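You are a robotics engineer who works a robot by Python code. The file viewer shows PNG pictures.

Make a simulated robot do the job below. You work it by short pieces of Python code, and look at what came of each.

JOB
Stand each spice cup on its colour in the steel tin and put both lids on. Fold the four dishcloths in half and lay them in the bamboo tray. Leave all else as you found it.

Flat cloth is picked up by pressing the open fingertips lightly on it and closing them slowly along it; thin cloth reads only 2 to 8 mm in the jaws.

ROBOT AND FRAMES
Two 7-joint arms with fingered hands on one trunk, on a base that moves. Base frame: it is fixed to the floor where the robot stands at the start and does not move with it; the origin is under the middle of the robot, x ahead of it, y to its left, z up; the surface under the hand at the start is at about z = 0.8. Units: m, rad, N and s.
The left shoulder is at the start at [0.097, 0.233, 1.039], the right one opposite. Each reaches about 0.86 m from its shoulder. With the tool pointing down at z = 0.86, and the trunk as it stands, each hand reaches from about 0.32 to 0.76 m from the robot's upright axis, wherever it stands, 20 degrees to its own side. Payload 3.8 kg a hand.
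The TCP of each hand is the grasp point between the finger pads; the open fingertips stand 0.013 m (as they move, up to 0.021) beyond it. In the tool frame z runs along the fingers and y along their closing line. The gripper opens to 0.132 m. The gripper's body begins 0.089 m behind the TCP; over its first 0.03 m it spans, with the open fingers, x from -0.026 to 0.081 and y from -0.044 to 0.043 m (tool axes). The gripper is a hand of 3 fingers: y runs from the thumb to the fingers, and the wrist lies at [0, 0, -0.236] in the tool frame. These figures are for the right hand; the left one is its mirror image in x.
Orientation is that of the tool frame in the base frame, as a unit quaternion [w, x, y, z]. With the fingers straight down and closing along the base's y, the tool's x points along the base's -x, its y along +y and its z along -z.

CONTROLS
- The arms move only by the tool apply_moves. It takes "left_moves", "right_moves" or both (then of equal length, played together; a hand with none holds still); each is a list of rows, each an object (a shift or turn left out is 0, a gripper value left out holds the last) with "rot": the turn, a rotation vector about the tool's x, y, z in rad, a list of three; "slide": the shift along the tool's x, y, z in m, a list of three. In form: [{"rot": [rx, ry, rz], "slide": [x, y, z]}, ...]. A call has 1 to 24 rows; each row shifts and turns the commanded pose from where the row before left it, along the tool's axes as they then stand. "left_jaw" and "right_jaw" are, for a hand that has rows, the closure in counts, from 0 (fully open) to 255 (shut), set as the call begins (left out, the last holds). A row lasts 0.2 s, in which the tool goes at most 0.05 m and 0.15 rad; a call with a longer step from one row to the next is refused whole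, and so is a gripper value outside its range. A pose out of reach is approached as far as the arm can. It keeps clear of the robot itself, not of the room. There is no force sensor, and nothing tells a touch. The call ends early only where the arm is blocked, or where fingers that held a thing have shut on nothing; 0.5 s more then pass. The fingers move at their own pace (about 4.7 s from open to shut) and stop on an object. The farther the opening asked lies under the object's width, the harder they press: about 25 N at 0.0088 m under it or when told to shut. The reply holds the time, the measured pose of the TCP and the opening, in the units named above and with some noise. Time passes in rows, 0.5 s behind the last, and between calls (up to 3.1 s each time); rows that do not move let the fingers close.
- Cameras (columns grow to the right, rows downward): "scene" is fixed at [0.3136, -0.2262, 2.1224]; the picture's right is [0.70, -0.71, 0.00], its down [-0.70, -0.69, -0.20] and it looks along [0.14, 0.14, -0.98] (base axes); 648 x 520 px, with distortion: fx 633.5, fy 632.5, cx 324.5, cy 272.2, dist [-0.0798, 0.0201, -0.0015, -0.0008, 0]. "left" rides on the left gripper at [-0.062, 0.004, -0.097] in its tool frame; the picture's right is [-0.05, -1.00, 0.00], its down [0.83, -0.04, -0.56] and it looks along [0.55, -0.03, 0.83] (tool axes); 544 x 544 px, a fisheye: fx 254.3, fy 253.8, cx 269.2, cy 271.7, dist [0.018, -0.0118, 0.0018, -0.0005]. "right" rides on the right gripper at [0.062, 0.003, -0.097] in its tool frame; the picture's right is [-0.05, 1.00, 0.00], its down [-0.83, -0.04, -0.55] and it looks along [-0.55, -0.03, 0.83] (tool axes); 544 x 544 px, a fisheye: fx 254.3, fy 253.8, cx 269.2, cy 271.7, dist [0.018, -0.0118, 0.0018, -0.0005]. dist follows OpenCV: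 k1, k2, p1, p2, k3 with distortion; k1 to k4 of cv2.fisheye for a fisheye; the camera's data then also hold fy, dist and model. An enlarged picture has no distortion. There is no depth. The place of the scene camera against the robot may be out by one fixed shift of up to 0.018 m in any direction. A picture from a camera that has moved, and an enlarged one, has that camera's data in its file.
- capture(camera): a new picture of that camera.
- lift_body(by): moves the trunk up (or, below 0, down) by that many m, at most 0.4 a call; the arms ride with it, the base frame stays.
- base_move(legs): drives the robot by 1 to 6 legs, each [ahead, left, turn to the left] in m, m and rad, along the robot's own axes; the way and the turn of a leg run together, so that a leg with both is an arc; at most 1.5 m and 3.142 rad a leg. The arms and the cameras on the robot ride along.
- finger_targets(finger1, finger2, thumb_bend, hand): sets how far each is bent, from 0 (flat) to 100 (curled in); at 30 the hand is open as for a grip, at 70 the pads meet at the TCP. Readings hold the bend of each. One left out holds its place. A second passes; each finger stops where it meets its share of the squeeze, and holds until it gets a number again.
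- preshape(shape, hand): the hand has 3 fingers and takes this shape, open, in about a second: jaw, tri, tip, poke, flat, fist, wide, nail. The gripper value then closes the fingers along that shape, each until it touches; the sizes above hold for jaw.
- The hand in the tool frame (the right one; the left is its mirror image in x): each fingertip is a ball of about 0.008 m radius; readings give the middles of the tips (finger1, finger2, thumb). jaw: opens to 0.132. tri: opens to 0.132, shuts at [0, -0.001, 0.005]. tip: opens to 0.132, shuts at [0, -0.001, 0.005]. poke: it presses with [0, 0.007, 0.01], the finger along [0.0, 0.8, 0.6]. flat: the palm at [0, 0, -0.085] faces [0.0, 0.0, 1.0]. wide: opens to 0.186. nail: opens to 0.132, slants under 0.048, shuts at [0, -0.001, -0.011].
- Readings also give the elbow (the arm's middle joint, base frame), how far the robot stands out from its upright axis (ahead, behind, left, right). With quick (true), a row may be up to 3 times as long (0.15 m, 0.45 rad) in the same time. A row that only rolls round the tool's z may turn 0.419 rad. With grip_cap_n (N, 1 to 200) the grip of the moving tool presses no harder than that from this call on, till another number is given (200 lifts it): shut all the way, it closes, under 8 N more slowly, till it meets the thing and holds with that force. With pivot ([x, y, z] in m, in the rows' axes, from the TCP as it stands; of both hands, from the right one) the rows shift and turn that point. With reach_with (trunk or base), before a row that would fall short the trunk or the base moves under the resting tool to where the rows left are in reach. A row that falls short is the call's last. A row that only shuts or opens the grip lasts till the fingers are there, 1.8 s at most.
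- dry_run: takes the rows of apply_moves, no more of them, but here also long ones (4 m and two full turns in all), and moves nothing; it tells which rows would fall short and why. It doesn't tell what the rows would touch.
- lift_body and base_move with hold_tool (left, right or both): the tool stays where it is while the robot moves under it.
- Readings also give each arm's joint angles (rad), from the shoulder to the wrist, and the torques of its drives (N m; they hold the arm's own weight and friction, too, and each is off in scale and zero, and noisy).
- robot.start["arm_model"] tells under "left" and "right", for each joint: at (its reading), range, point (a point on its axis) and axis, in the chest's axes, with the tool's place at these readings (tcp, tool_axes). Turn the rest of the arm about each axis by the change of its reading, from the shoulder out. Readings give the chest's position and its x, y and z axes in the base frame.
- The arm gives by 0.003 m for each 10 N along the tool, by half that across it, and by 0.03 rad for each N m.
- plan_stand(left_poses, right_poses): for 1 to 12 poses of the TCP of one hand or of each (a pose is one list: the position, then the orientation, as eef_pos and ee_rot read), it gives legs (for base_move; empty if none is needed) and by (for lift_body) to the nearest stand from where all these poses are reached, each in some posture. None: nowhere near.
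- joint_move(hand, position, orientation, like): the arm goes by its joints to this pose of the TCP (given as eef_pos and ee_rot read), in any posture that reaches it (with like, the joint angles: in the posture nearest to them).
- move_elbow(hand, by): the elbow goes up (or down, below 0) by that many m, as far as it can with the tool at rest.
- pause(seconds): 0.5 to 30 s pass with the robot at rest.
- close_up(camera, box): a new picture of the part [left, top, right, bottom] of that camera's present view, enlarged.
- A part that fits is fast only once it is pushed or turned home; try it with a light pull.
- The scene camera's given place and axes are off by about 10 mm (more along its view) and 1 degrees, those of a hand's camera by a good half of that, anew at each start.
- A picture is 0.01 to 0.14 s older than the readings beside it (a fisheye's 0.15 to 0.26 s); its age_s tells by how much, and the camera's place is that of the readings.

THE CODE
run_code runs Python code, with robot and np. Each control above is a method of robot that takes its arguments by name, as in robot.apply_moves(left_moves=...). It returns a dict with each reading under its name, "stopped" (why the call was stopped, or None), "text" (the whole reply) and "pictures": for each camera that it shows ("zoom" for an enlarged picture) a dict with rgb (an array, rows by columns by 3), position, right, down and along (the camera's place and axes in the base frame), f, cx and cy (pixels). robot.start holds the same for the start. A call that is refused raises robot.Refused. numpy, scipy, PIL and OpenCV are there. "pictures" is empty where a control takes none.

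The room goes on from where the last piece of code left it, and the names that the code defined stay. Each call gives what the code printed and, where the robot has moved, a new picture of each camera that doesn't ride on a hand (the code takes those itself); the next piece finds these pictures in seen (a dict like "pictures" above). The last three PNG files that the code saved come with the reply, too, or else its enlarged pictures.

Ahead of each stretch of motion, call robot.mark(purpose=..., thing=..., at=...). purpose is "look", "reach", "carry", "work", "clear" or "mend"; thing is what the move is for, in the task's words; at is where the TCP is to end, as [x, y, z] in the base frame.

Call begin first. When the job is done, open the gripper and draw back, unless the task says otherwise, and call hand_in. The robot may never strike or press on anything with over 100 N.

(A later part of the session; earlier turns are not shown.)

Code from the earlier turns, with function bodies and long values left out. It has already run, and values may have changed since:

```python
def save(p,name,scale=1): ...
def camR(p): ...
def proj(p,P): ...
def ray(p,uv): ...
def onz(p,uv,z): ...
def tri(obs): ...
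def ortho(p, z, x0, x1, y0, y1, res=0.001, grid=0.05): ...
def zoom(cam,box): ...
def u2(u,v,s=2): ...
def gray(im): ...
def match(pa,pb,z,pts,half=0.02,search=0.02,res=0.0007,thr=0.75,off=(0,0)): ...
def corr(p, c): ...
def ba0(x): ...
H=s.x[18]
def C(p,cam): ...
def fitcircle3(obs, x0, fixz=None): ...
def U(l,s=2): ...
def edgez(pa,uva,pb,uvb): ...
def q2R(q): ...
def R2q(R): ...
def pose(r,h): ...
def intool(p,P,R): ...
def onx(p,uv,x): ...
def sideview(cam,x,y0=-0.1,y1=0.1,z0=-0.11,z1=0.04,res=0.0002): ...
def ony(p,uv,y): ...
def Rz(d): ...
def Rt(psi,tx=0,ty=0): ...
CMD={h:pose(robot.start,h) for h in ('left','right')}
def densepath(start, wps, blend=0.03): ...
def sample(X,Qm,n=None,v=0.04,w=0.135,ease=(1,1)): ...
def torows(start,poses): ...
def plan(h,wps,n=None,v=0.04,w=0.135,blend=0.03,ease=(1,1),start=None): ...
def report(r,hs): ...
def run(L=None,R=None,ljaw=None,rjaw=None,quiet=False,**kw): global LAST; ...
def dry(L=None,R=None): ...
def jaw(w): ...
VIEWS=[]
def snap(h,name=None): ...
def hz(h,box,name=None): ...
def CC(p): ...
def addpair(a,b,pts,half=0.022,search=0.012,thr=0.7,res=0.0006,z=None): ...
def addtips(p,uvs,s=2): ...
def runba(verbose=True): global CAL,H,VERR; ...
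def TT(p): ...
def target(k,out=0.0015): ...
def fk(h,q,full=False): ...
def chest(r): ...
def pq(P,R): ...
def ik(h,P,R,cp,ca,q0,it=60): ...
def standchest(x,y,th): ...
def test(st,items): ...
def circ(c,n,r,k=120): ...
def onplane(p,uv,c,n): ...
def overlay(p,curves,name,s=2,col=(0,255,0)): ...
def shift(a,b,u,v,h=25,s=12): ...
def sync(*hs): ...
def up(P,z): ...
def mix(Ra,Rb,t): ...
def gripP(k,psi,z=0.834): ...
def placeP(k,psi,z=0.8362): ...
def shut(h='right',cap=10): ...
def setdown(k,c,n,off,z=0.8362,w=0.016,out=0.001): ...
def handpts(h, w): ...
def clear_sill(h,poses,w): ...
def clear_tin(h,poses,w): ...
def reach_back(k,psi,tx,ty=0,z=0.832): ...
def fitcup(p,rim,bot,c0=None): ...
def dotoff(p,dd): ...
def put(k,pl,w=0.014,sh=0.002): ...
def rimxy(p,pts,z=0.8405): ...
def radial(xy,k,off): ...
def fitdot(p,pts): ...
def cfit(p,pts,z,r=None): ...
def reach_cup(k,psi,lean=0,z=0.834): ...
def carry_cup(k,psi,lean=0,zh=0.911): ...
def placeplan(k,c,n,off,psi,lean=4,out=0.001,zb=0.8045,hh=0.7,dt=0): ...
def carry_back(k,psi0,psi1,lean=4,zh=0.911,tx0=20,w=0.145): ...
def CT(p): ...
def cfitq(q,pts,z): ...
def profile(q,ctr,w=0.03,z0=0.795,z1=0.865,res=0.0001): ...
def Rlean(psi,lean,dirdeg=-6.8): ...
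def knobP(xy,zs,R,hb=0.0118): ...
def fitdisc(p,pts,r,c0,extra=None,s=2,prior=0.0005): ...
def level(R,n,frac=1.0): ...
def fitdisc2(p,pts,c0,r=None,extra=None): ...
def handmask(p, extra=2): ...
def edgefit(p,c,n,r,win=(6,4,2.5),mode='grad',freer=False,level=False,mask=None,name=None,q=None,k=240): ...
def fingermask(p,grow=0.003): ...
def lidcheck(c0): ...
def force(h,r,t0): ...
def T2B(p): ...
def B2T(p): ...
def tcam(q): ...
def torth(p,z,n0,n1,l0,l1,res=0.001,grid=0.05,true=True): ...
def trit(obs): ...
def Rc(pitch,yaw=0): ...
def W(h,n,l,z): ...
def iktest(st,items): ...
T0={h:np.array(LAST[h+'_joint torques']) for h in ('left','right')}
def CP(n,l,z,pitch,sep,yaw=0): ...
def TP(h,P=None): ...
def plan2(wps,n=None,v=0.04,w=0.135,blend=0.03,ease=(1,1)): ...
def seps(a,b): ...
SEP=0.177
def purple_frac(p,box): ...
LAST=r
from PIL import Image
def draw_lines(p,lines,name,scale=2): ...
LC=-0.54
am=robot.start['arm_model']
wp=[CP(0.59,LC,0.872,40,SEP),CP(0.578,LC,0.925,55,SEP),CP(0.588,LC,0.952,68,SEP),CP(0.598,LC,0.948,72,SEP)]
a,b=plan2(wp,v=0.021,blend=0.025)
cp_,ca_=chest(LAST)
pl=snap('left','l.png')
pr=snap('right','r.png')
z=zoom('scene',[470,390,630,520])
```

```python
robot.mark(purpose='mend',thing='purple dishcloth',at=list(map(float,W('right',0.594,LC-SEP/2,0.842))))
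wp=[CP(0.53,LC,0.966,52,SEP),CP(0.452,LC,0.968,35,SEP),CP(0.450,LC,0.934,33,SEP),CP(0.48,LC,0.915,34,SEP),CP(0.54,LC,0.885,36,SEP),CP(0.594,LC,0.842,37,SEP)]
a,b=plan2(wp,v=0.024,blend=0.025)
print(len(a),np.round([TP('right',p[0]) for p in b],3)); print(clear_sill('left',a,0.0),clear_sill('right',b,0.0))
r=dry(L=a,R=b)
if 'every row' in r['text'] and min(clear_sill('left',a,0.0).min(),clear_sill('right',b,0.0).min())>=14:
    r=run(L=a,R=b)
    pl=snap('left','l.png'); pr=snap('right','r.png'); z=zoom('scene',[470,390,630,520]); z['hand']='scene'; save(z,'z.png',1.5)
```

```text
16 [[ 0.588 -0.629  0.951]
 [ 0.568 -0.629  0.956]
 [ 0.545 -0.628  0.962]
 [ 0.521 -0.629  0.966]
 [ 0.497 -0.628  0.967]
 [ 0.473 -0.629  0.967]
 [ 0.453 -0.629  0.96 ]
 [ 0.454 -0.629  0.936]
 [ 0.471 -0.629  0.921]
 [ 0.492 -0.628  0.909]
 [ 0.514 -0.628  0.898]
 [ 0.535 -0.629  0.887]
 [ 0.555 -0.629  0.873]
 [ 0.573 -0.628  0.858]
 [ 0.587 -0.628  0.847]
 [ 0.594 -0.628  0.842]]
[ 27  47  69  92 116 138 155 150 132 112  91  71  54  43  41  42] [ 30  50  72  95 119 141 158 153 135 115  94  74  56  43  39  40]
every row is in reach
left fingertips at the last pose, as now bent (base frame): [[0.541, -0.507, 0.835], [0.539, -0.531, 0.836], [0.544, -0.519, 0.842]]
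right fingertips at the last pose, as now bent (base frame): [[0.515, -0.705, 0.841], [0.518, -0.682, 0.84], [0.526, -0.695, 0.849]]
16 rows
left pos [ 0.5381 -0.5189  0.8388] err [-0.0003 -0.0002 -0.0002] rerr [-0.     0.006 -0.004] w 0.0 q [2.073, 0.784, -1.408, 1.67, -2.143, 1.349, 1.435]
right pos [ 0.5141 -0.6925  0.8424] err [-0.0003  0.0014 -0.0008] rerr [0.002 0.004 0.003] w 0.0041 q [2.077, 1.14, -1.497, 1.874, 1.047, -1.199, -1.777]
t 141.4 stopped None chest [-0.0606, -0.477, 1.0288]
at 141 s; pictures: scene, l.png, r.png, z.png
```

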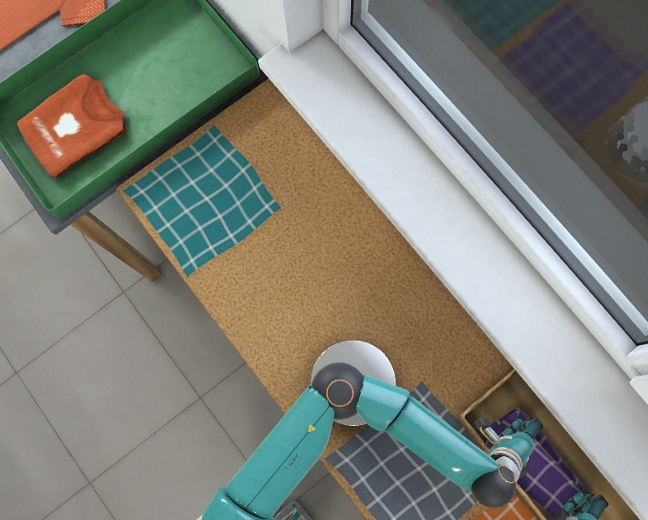

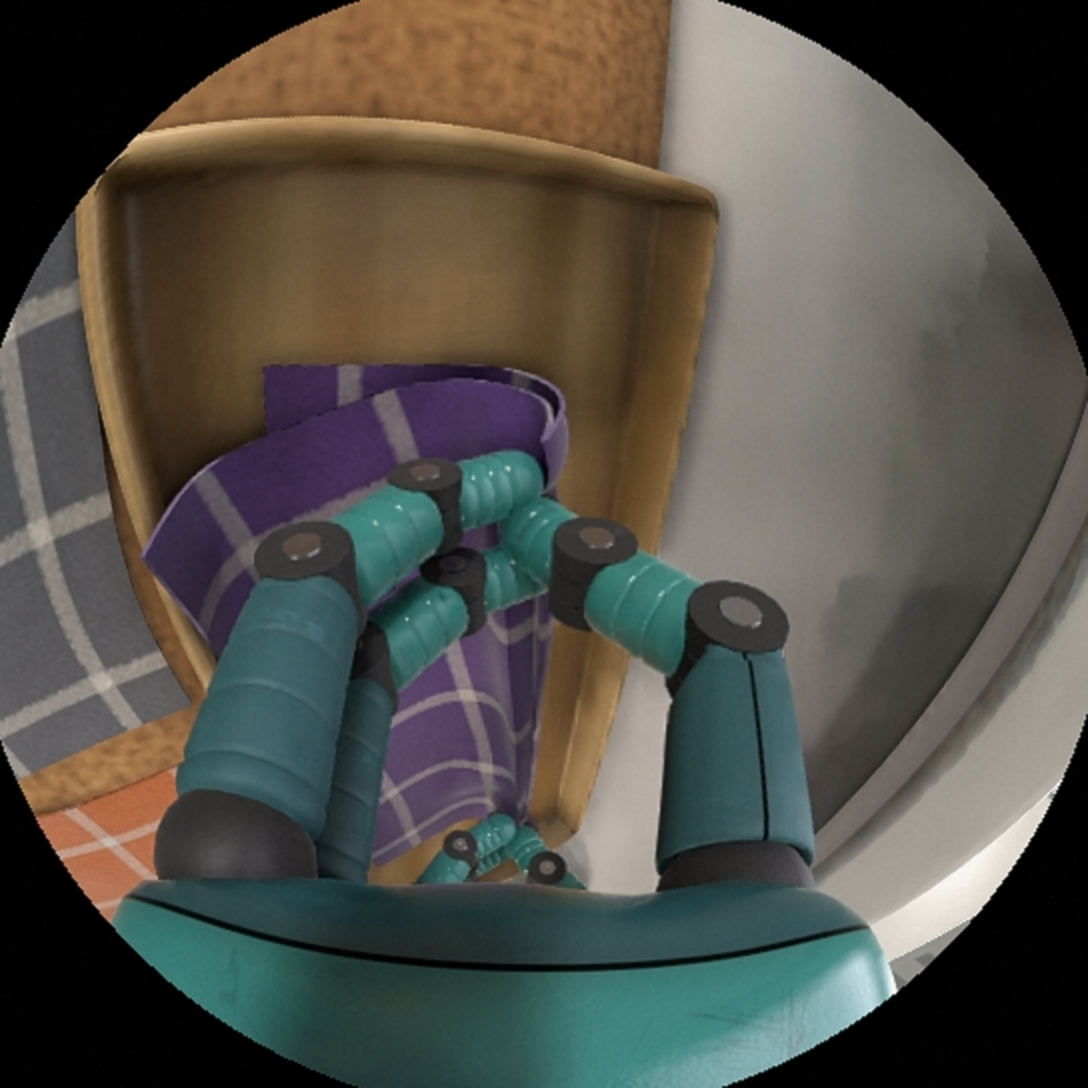

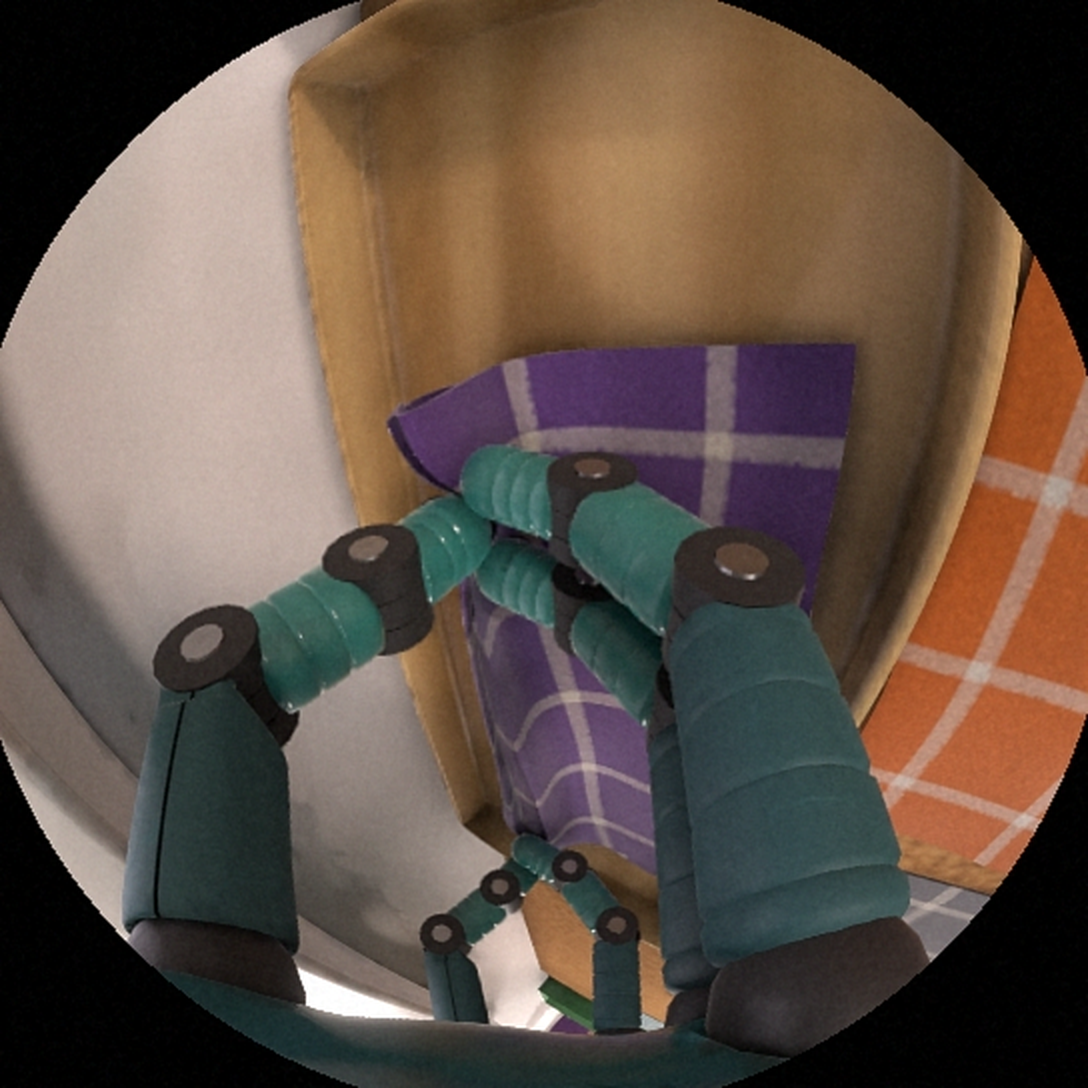

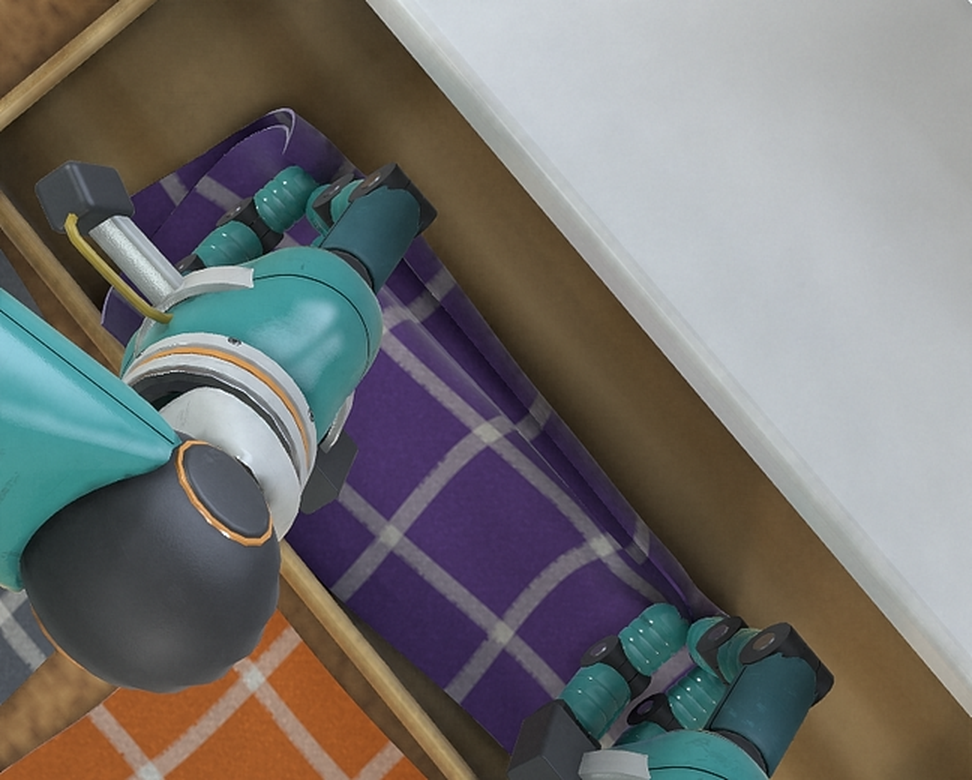

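```python
print('L bottom',np.round([B2T(x) for x in onz(CT(pl),U([(264,367)]),0.811)],4),'R top',np.round([B2T(x) for x in onz(CT(pr),U([(856,344)]),0.812)],4))
def tippose(h,n,l,z,pitch,w=0.022,yaw=0):
    R_=Rc(pitch,yaw); return (W(h,n,l,z)-R_@np.array([0,0.008+w/2,0.0045]),R_)
LL=LC+SEP/2
robot.mark(purpose='mend',thing='purple dishcloth',at=list(map(float,tippose('left',0.584,LL,0.820,31)[0])))
p1=tippose('left',0.584,LL,0.8195,31)
a=[CMD['left']]*3+plan('left',[p1],n=3)
print(np.round([TP('left',p[0]) for p in a],3))
r=run(L=a,ljaw=jaw(0.022))
print(r['left_fingertips'],r['left_joint torques'])
pl=snap('left','l.png'); zr2=hz('right',[200,330,340,470],'c.png'); z=zoom('scene',[470,390,630,520]); z['hand']='scene'; save(z,'z.png',1.5)
```

```text
L bottom [[ 0.5471 -0.4084  0.811 ]] R top [[ 0.5341 -0.6703  0.812 ]]
[[ 0.594 -0.451  0.842]
 [ 0.594 -0.451  0.842]
 [ 0.594 -0.451  0.842]
 [ 0.595 -0.451  0.839]
 [ 0.597 -0.451  0.835]
 [ 0.598 -0.451  0.833]]
6 rows
left pos [ 0.5419 -0.5185  0.8296] err [-0.0004  0.0006 -0.0005] rerr [-0.005  0.005  0.001] w 0.0225 q [2.068, 0.757, -1.386, 1.567, -2.03, 1.346, 1.333]
t 143.5 stopped None chest [-0.0605, -0.477, 1.0288]
[[-0.0127, 0.0194, 0.0059], [0.0114, 0.0179, 0.0048], [0.0, -0.0205, 0.0038]] [17.99, 3.75, 6.63, 0.56, -0.31, -0.25, 0.06]
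at 144 s; pictures: scene, l.png, c.png, z.png
```

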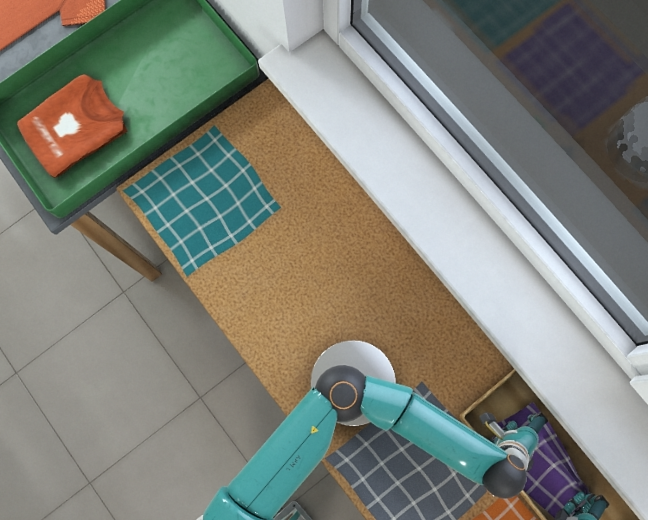

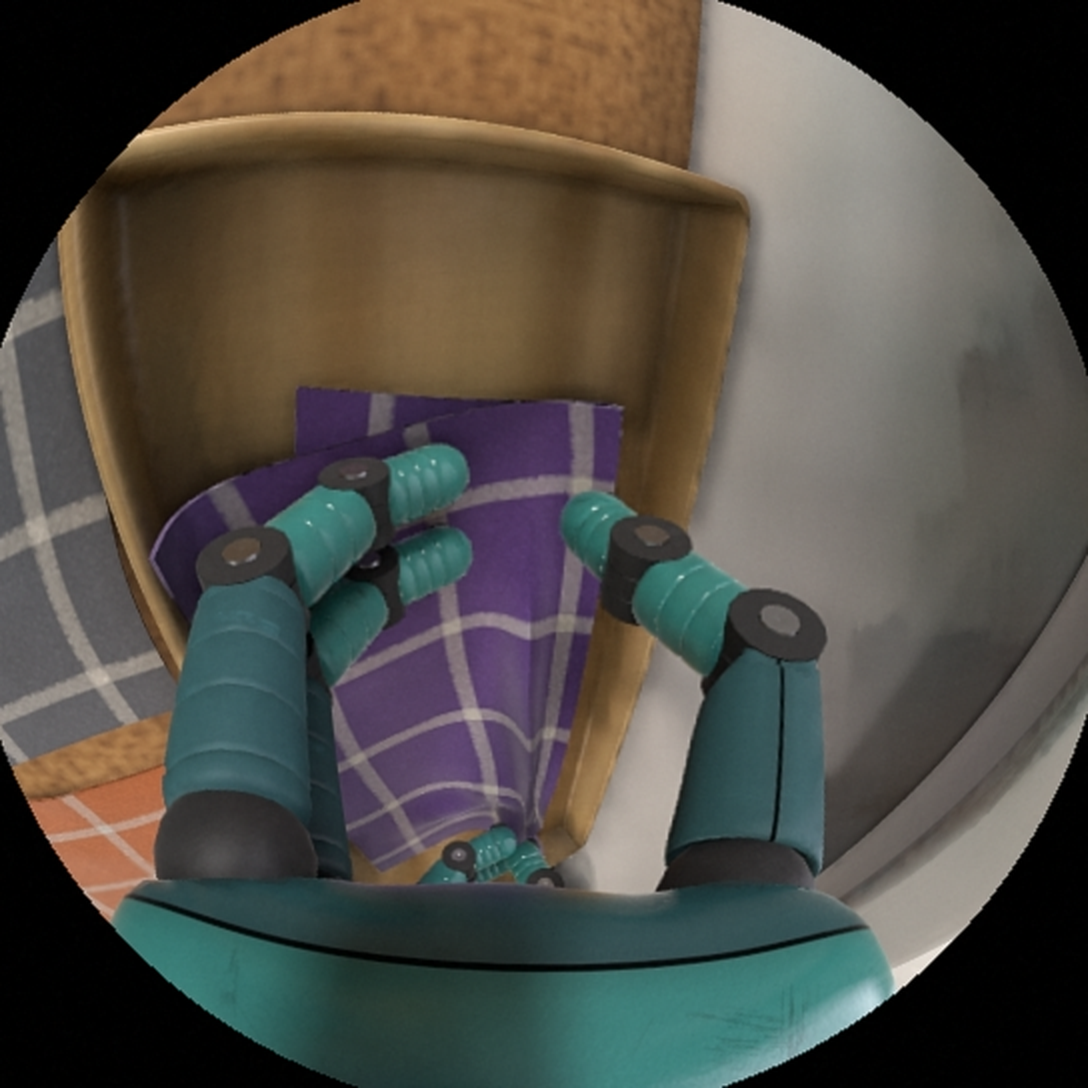

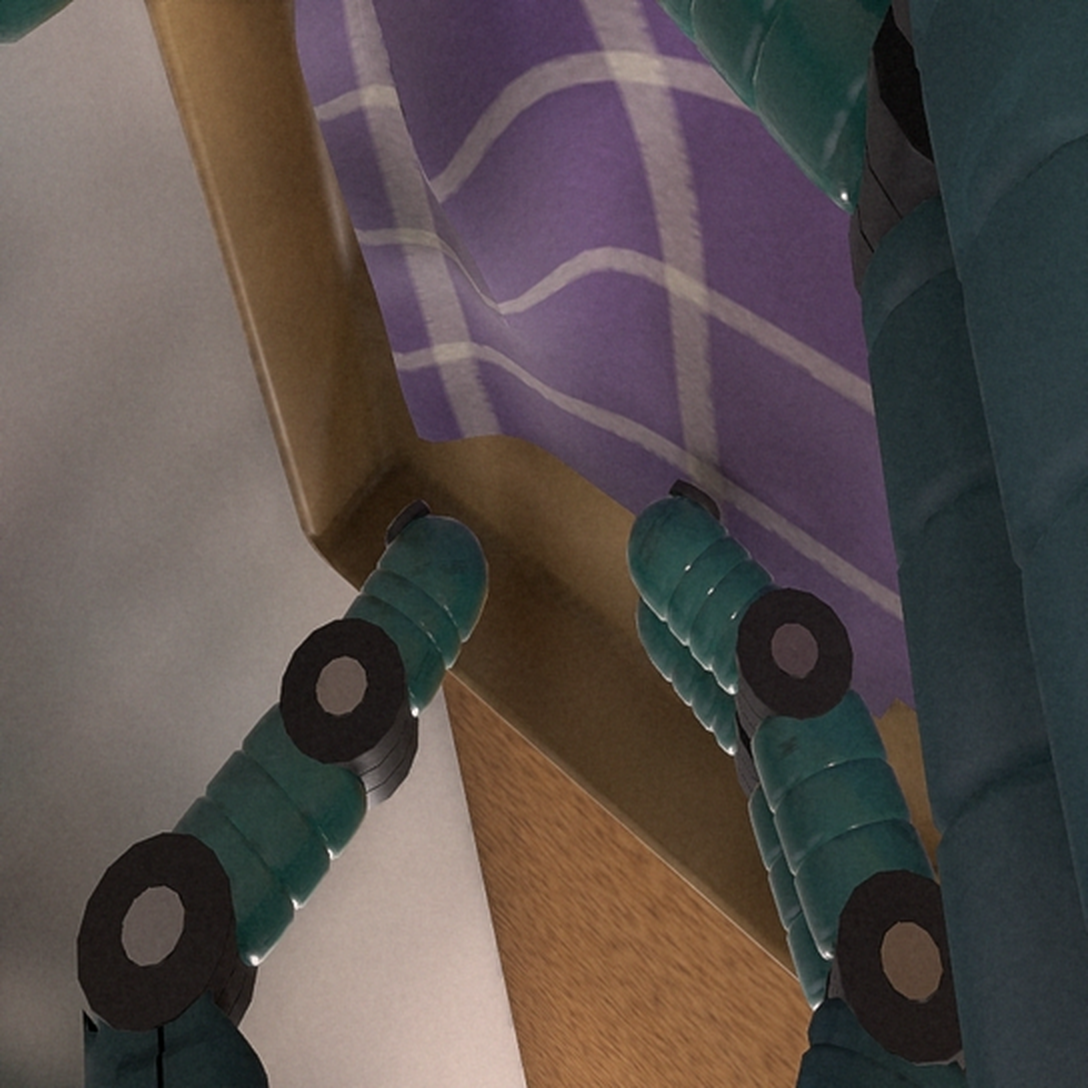

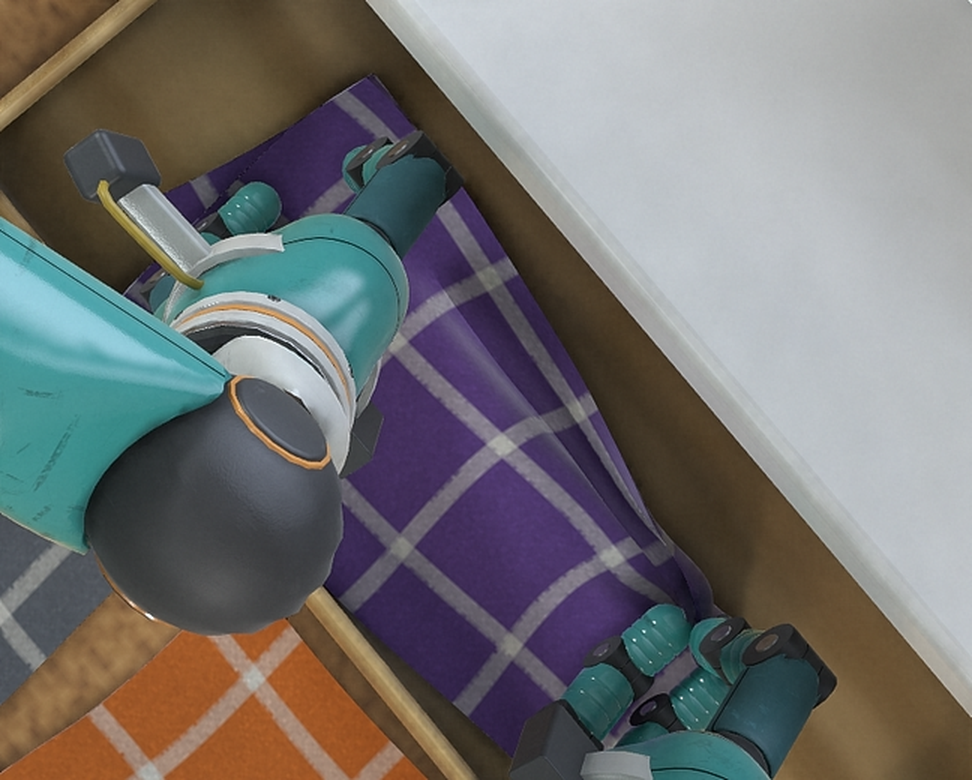

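```python
print(len(VIEWS),[(i,v['hand'],np.round(v['tool'][0],3).tolist()) for i,v in enumerate(VIEWS)][-24:])
v0=[v for v in VIEWS if v['hand']=='left' and abs(v['tool'][0][2]-0.8115)<0.0003][0]
q=CC(v0)
zc=0.7995
pts=U([(519,476),(514,619),(191,463),(843,502),(698,500),(665,630),(97,380),(922,423),(515,371)])
X=np.array([B2T(x) for x in onz(q,pts,zc)]); print(np.round(X,4))
print('l spacing',np.linalg.norm(X[0]-X[1]),'n 4 spacings',np.linalg.norm(X[2]-X[3])/4,'side',np.linalg.norm(X[6]-X[7]),'mid to near',np.linalg.norm(X[6]-X[8]),'mid to far',np.linalg.norm(X[7]-X[8]))
q=CC(pl)
for zc in (0.800,0.804,0.808):
    X=np.array([B2T(x) for x in onz(q,U([(583,483),(573,627),(299,387),(623,407),(581,403),(382,394)]),zc)])
    print(zc,'l spacing',np.linalg.norm(X[0]-X[1]).round(4),'corner-crease',np.linalg.norm(X[2]-X[3]).round(4),'stripe-crease',np.linalg.norm(X[3]-X[4]).round(4),'corner-stripe',np.linalg.norm(X[2]-X[5]).round(4),np.round(X[[2,3],:2],4).tolist())
P,R_=pose(LAST,'left'); print('tips',[np.round(B2T(P+R_@np.array(t)),4) for t in LAST['left_fingertips']])
```

```text
52 [(28, 'right', [0.371, -0.057, 0.816]), (29, 'left', [0.406, 0.116, 0.813]), (30, 'right', [0.371, -0.057, 0.816]), (31, 'left', [0.406, 0.116, 0.812]), (32, 'right', [0.371, -0.057, 0.815]), (33, 'left', [0.405, 0.116, 0.811]), (34, 'right', [0.37, -0.057, 0.815]), (35, 'left', [0.405, 0.116, 0.843]), (36, 'right', [0.371, -0.057, 0.847]), (37, 'left', [0.405, 0.115, 0.962]), (38, 'right', [0.372, -0.057, 0.967]), (39, 'left', [0.532, -0.037, 0.983]), (40, 'right', [0.507, -0.21, 0.986]), (41, 'left', [0.478, -0.508, 0.983]), (42, 'right', [0.454, -0.682, 0.986]), (43, 'left', [0.504, -0.515, 0.894]), (44, 'right', [0.481, -0.688, 0.898]), (45, 'left', [0.568, -0.523, 0.843]), (46, 'right', [0.546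, -0.696, 0.847]), (47, 'left', [0.541, -0.519, 0.946]), (48, 'right', [0.519, -0.693, 0.95]), (49, 'left', [0.538, -0.519, 0.839]), (50, 'right', [0.514, -0.692, 0.842]), (51, 'left', [0.542, -0.518, 0.83])]
[[0.3894 0.1722 0.7995]
 [0.3879 0.1227 0.7995]
 [0.2909 0.1779 0.7995]
 [0.486  0.1682 0.7995]
 [0.4384 0.1665 0.7995]
 [0.437  0.1182 0.7995]
 [0.2591 0.2084 0.7995]
 [0.5076 0.1966 0.7995]
 [0.3883 0.2001 0.7995]]
l spacing 0.04957742518581432 n 4 spacings 0.048832264244248004 side 0.24874650492918693 mid to near 0.12948699710055434 mid to far 0.1192944399806623
0.8 l spacing 0.0691 corner-crease 0.1023 stripe-crease 0.0181 corner-stripe 0.0212 [[0.5561, -0.4159], [0.6567, -0.4348]]
0.804 l spacing 0.0668 corner-crease 0.0989 stripe-crease 0.0175 corner-stripe 0.0205 [[0.5557, -0.4149], [0.653, -0.4331]]
0.808 l spacing 0.0646 corner-crease 0.0956 stripe-crease 0.0169 corner-stripe 0.0198 [[0.5554, -0.4138], [0.6493, -0.4314]]
tips [array([ 0.5858, -0.4381,  0.8145]), array([ 0.5866, -0.4622,  0.8164]), array([ 0.619 , -0.4506,  0.8368])]
at 144 s; pictures: none, as the robot has not moved
```

```python
T0['left']=np.array(LAST['left_joint torques'])
p1=tippose('left',0.584,LL,0.8145,31)
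r=run(L=[p1])
print(force('left',r,T0['left']),r['left_fingertips'])
pl=snap('left','l.png'); zr2=hz('right',[200,330,340,470],'c.png')
```

```text
1 rows
left pos [ 0.5417 -0.5188  0.8256] err [-0.0006  0.0003  0.0005] rerr [-0.002  0.002  0.   ] w 0.0224 q [2.061, 0.756, -1.389, 1.567, -2.039, 1.34, 1.339]
t 144.2 stopped None chest [-0.0606, -0.477, 1.0288]
[ 0.9 -0.6 -1.9] [[-0.0127, 0.0194, 0.0059], [0.0114, 0.0179, 0.0048], [0.0, -0.0205, 0.0038]]
at 144 s; pictures: scene, l.png, c.png
```

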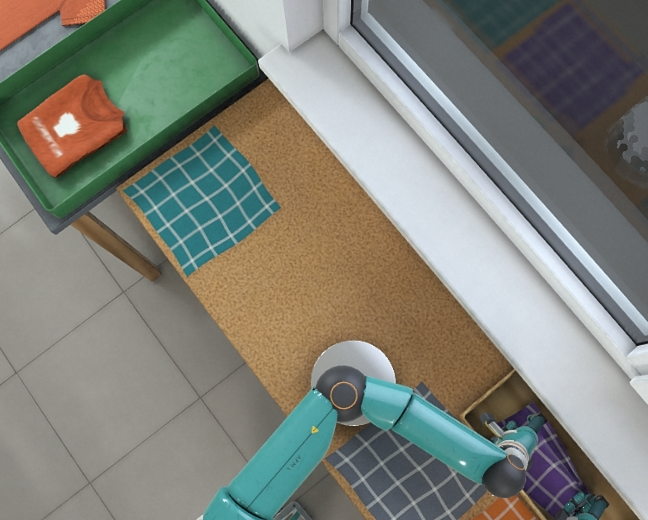

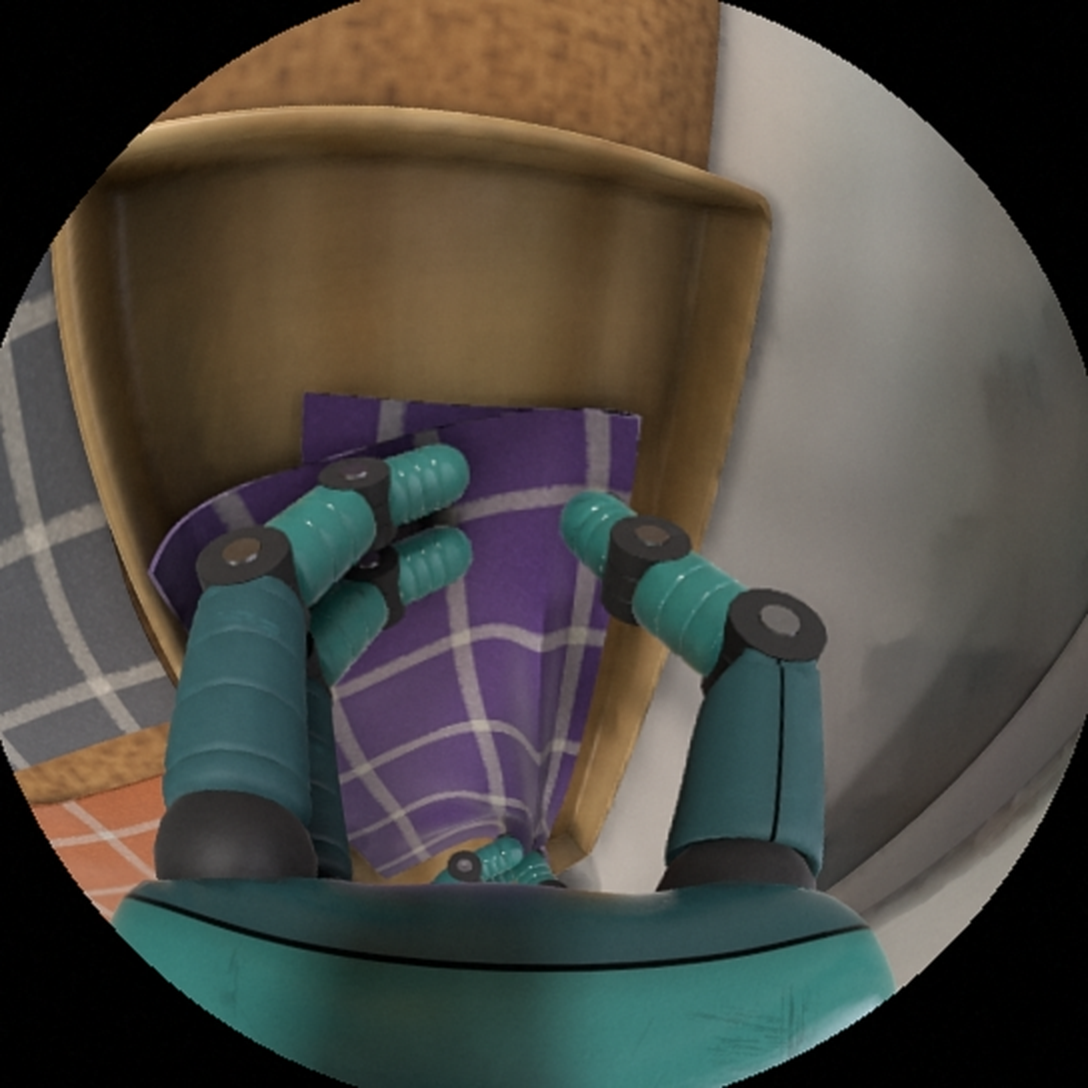

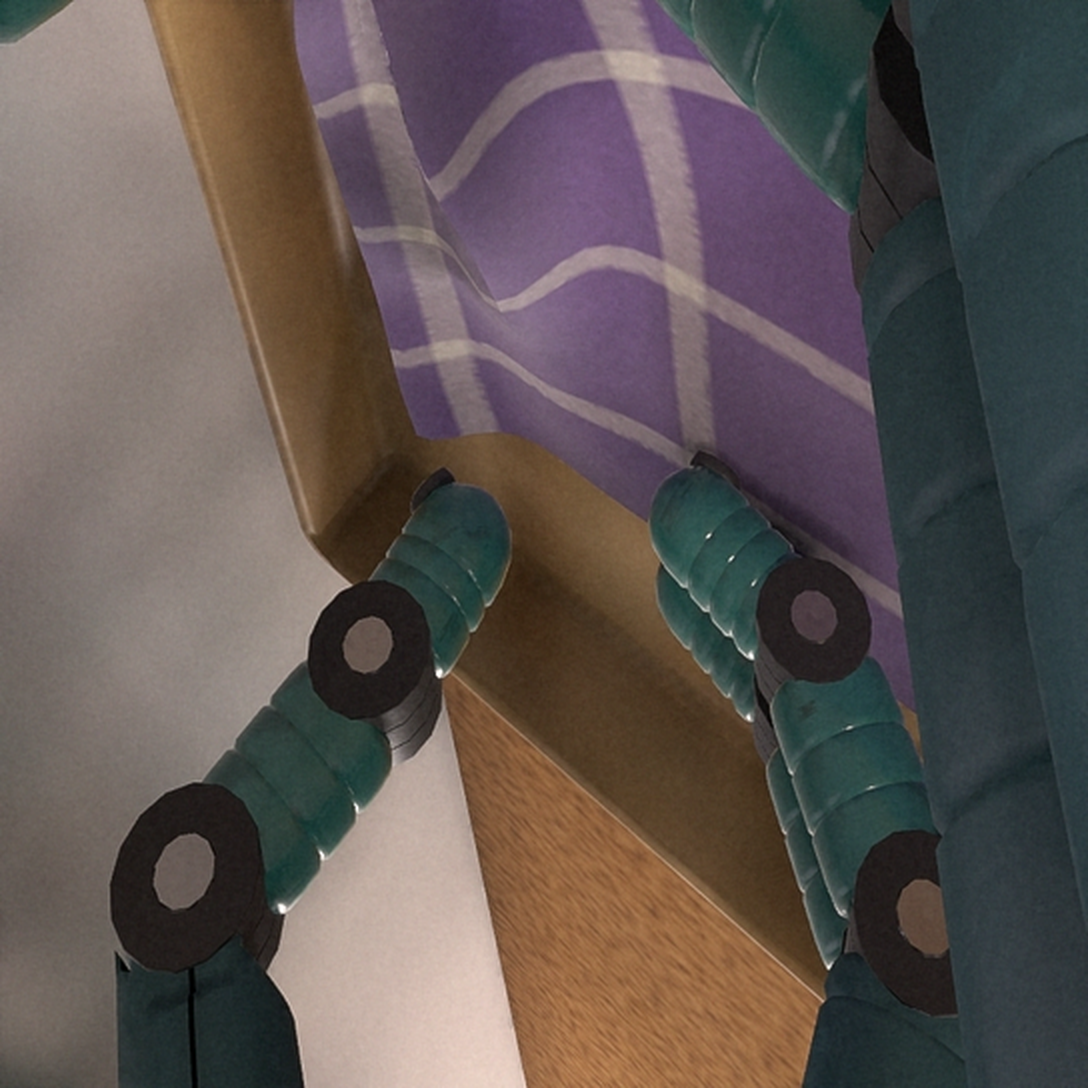

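```python
c0=B2T(onz(CC(pl),U([(305,393)]),0.802)[0])
p2=tippose('left',0.604,LL+0.002,0.8135,33)
a=[tippose('left',0.586,LL,0.8137,31.2)]+plan('left',[p2],n=4,start=tippose('left',0.586,LL,0.8137,31.2),ease=(0,1))
robot.mark(purpose='mend',thing='purple dishcloth',at=list(map(float,p2[0])))
r=run(L=a)
print(force('left',r,T0['left']),r['left_fingertips'],c0)
pl=snap('left','l.png'); zr2=hz('right',[200,330,340,470],'c.png'); z=zoom('scene',[470,390,630,520]); z['hand']='scene'; save(z,'z.png',1.5)
```

```text
5 rows
left pos [ 0.5615 -0.5194  0.8254] err [-0.0004  0.0001  0.0008] rerr [-0.005  0.006  0.001] w 0.023 q [2.056, 0.742, -1.393, 1.508, -2.066, 1.306, 1.307]
t 145.5 stopped None chest [-0.0605, -0.477, 1.0288]
[ 0.8  0.4 -1.2] [[-0.0128, 0.018, 0.0049], [0.0114, 0.0179, 0.0048], [0.0, -0.0205, 0.0038]] [ 0.55671841 -0.41598522  0.802     ]
at 146 s; pictures: scene, l.png, c.png, z.png
```

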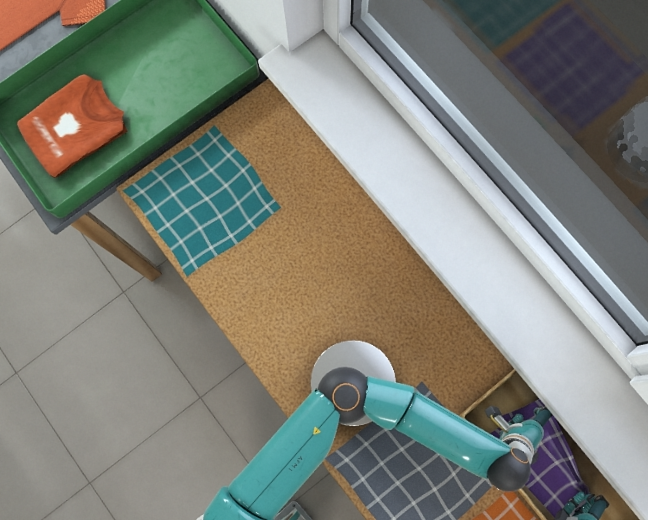

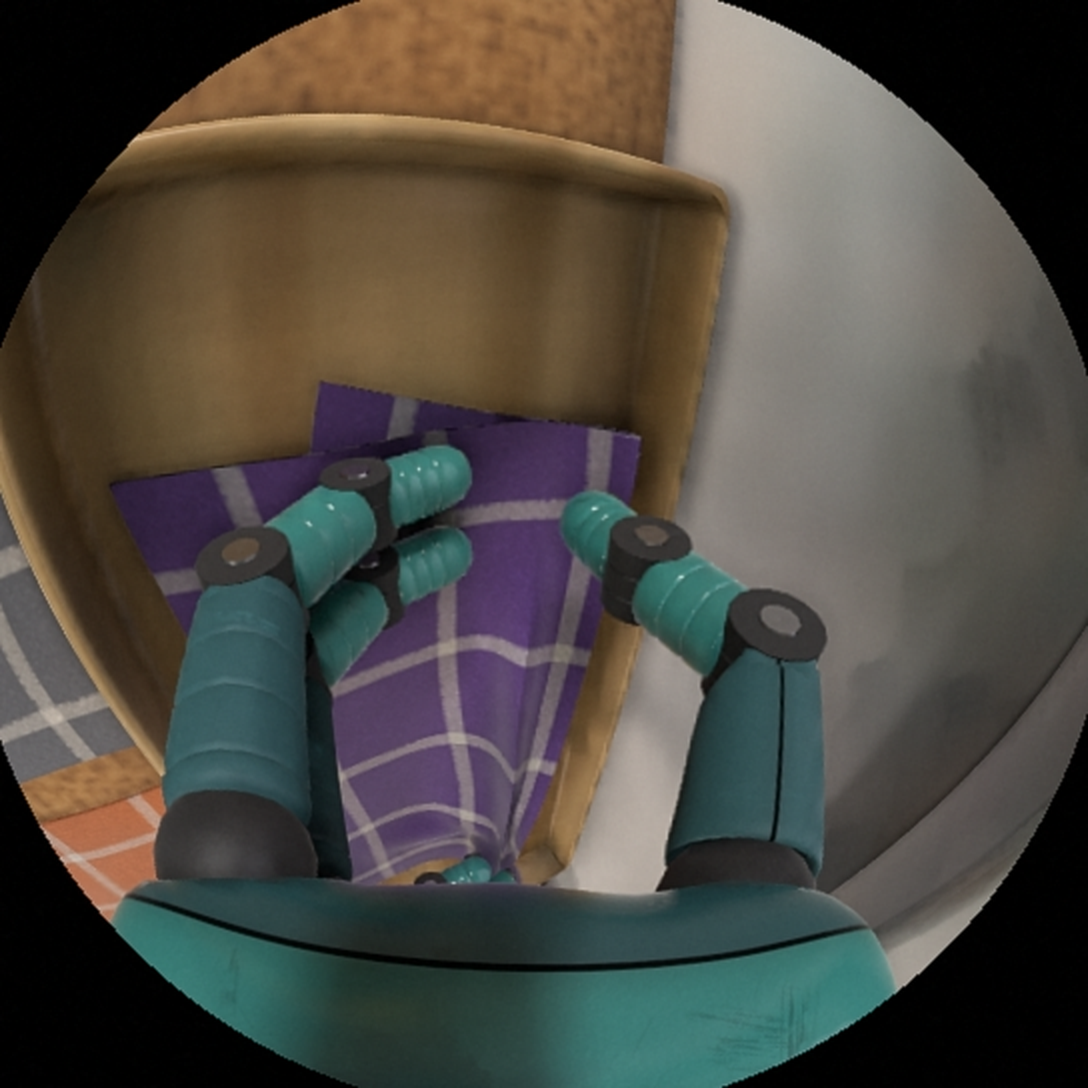

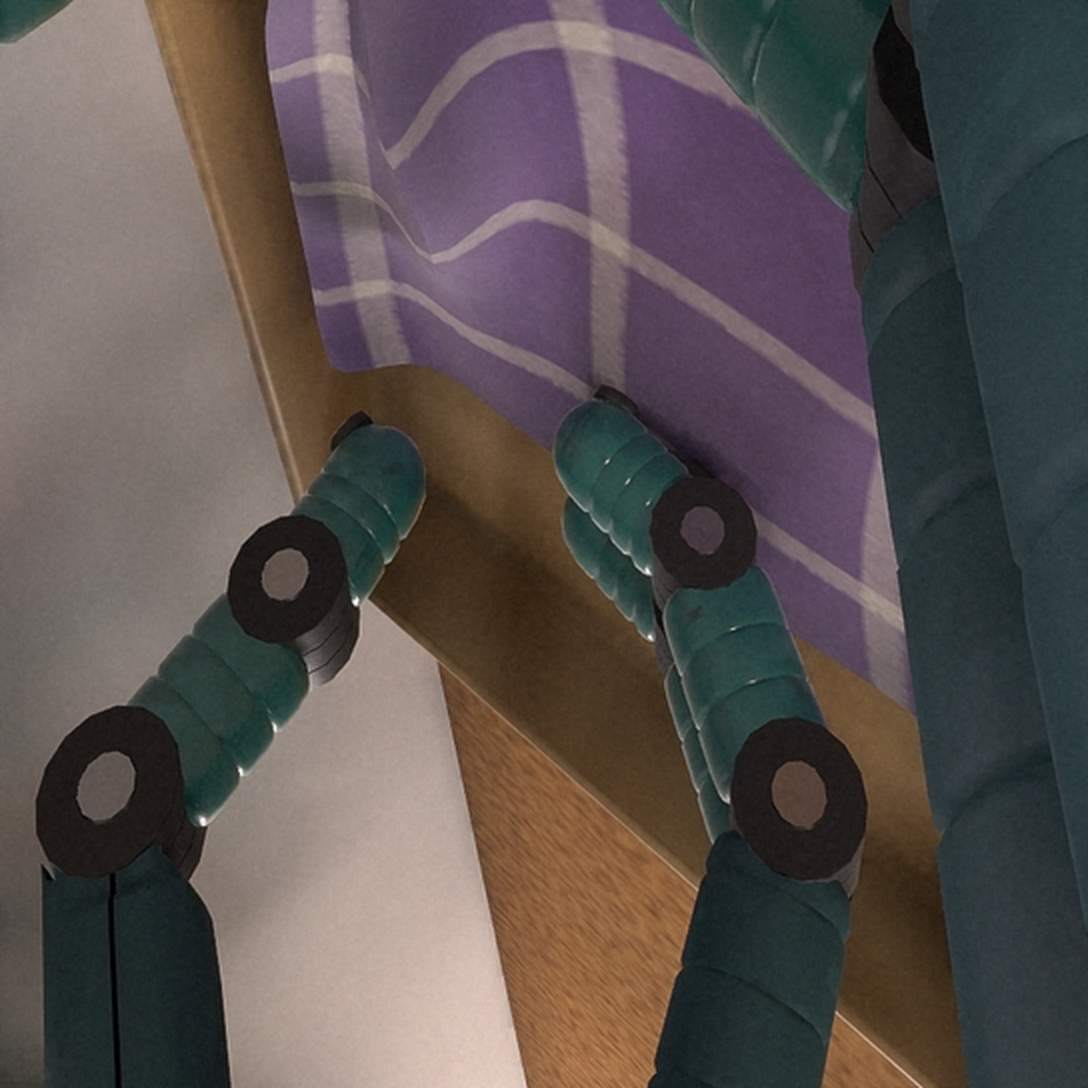

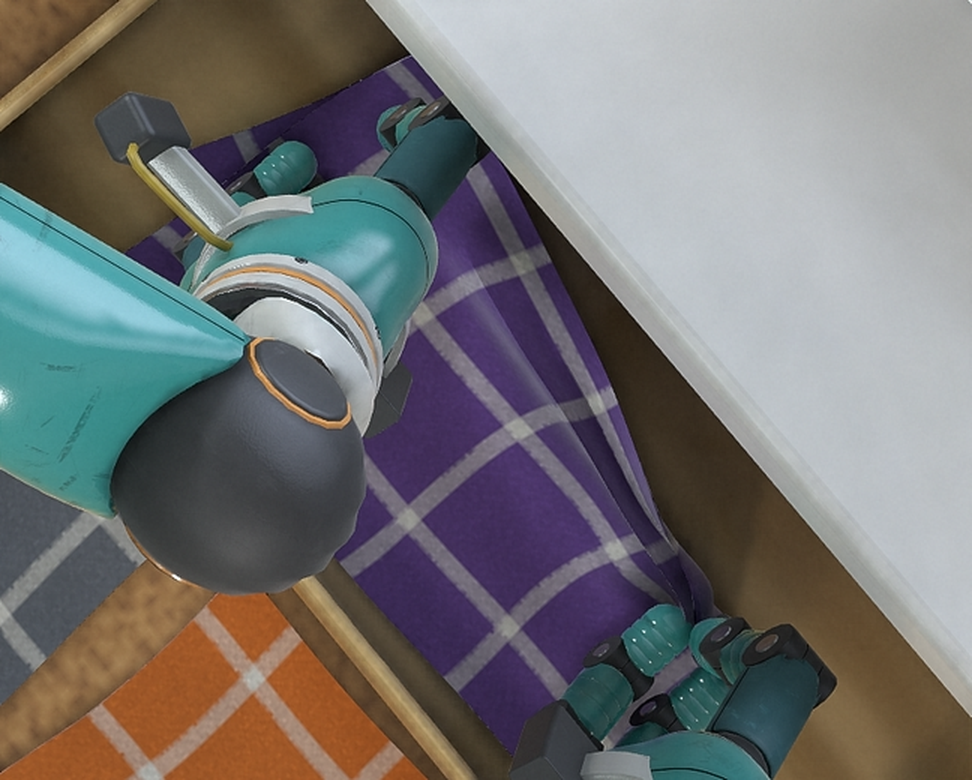

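```python
q=CC(pl)
X=np.array([B2T(x) for x in onz(q,U([(110,484),(321,381),(641,436),(314,452)]),0.802)]); print('top corner, bottom corner, crease, crossing',np.round(X,4))
pr=snap('right','r.png')
o1=ortho(tcam(q),0.802,0.48,0.70,-0.72,-0.34,0.0004,0.05); Image.fromarray(o1).save('o.png')
zl=hz('left',[180,270,340,450],'a.png')
```

```text
top corner, bottom corner, crease, crossing [[ 0.5285 -0.4235  0.802 ]
 [ 0.581  -0.412   0.802 ]
 [ 0.6837 -0.4431  0.802 ]
 [ 0.5774 -0.4286  0.802 ]]
at 146 s; pictures: r.png, o.png, a.png
```

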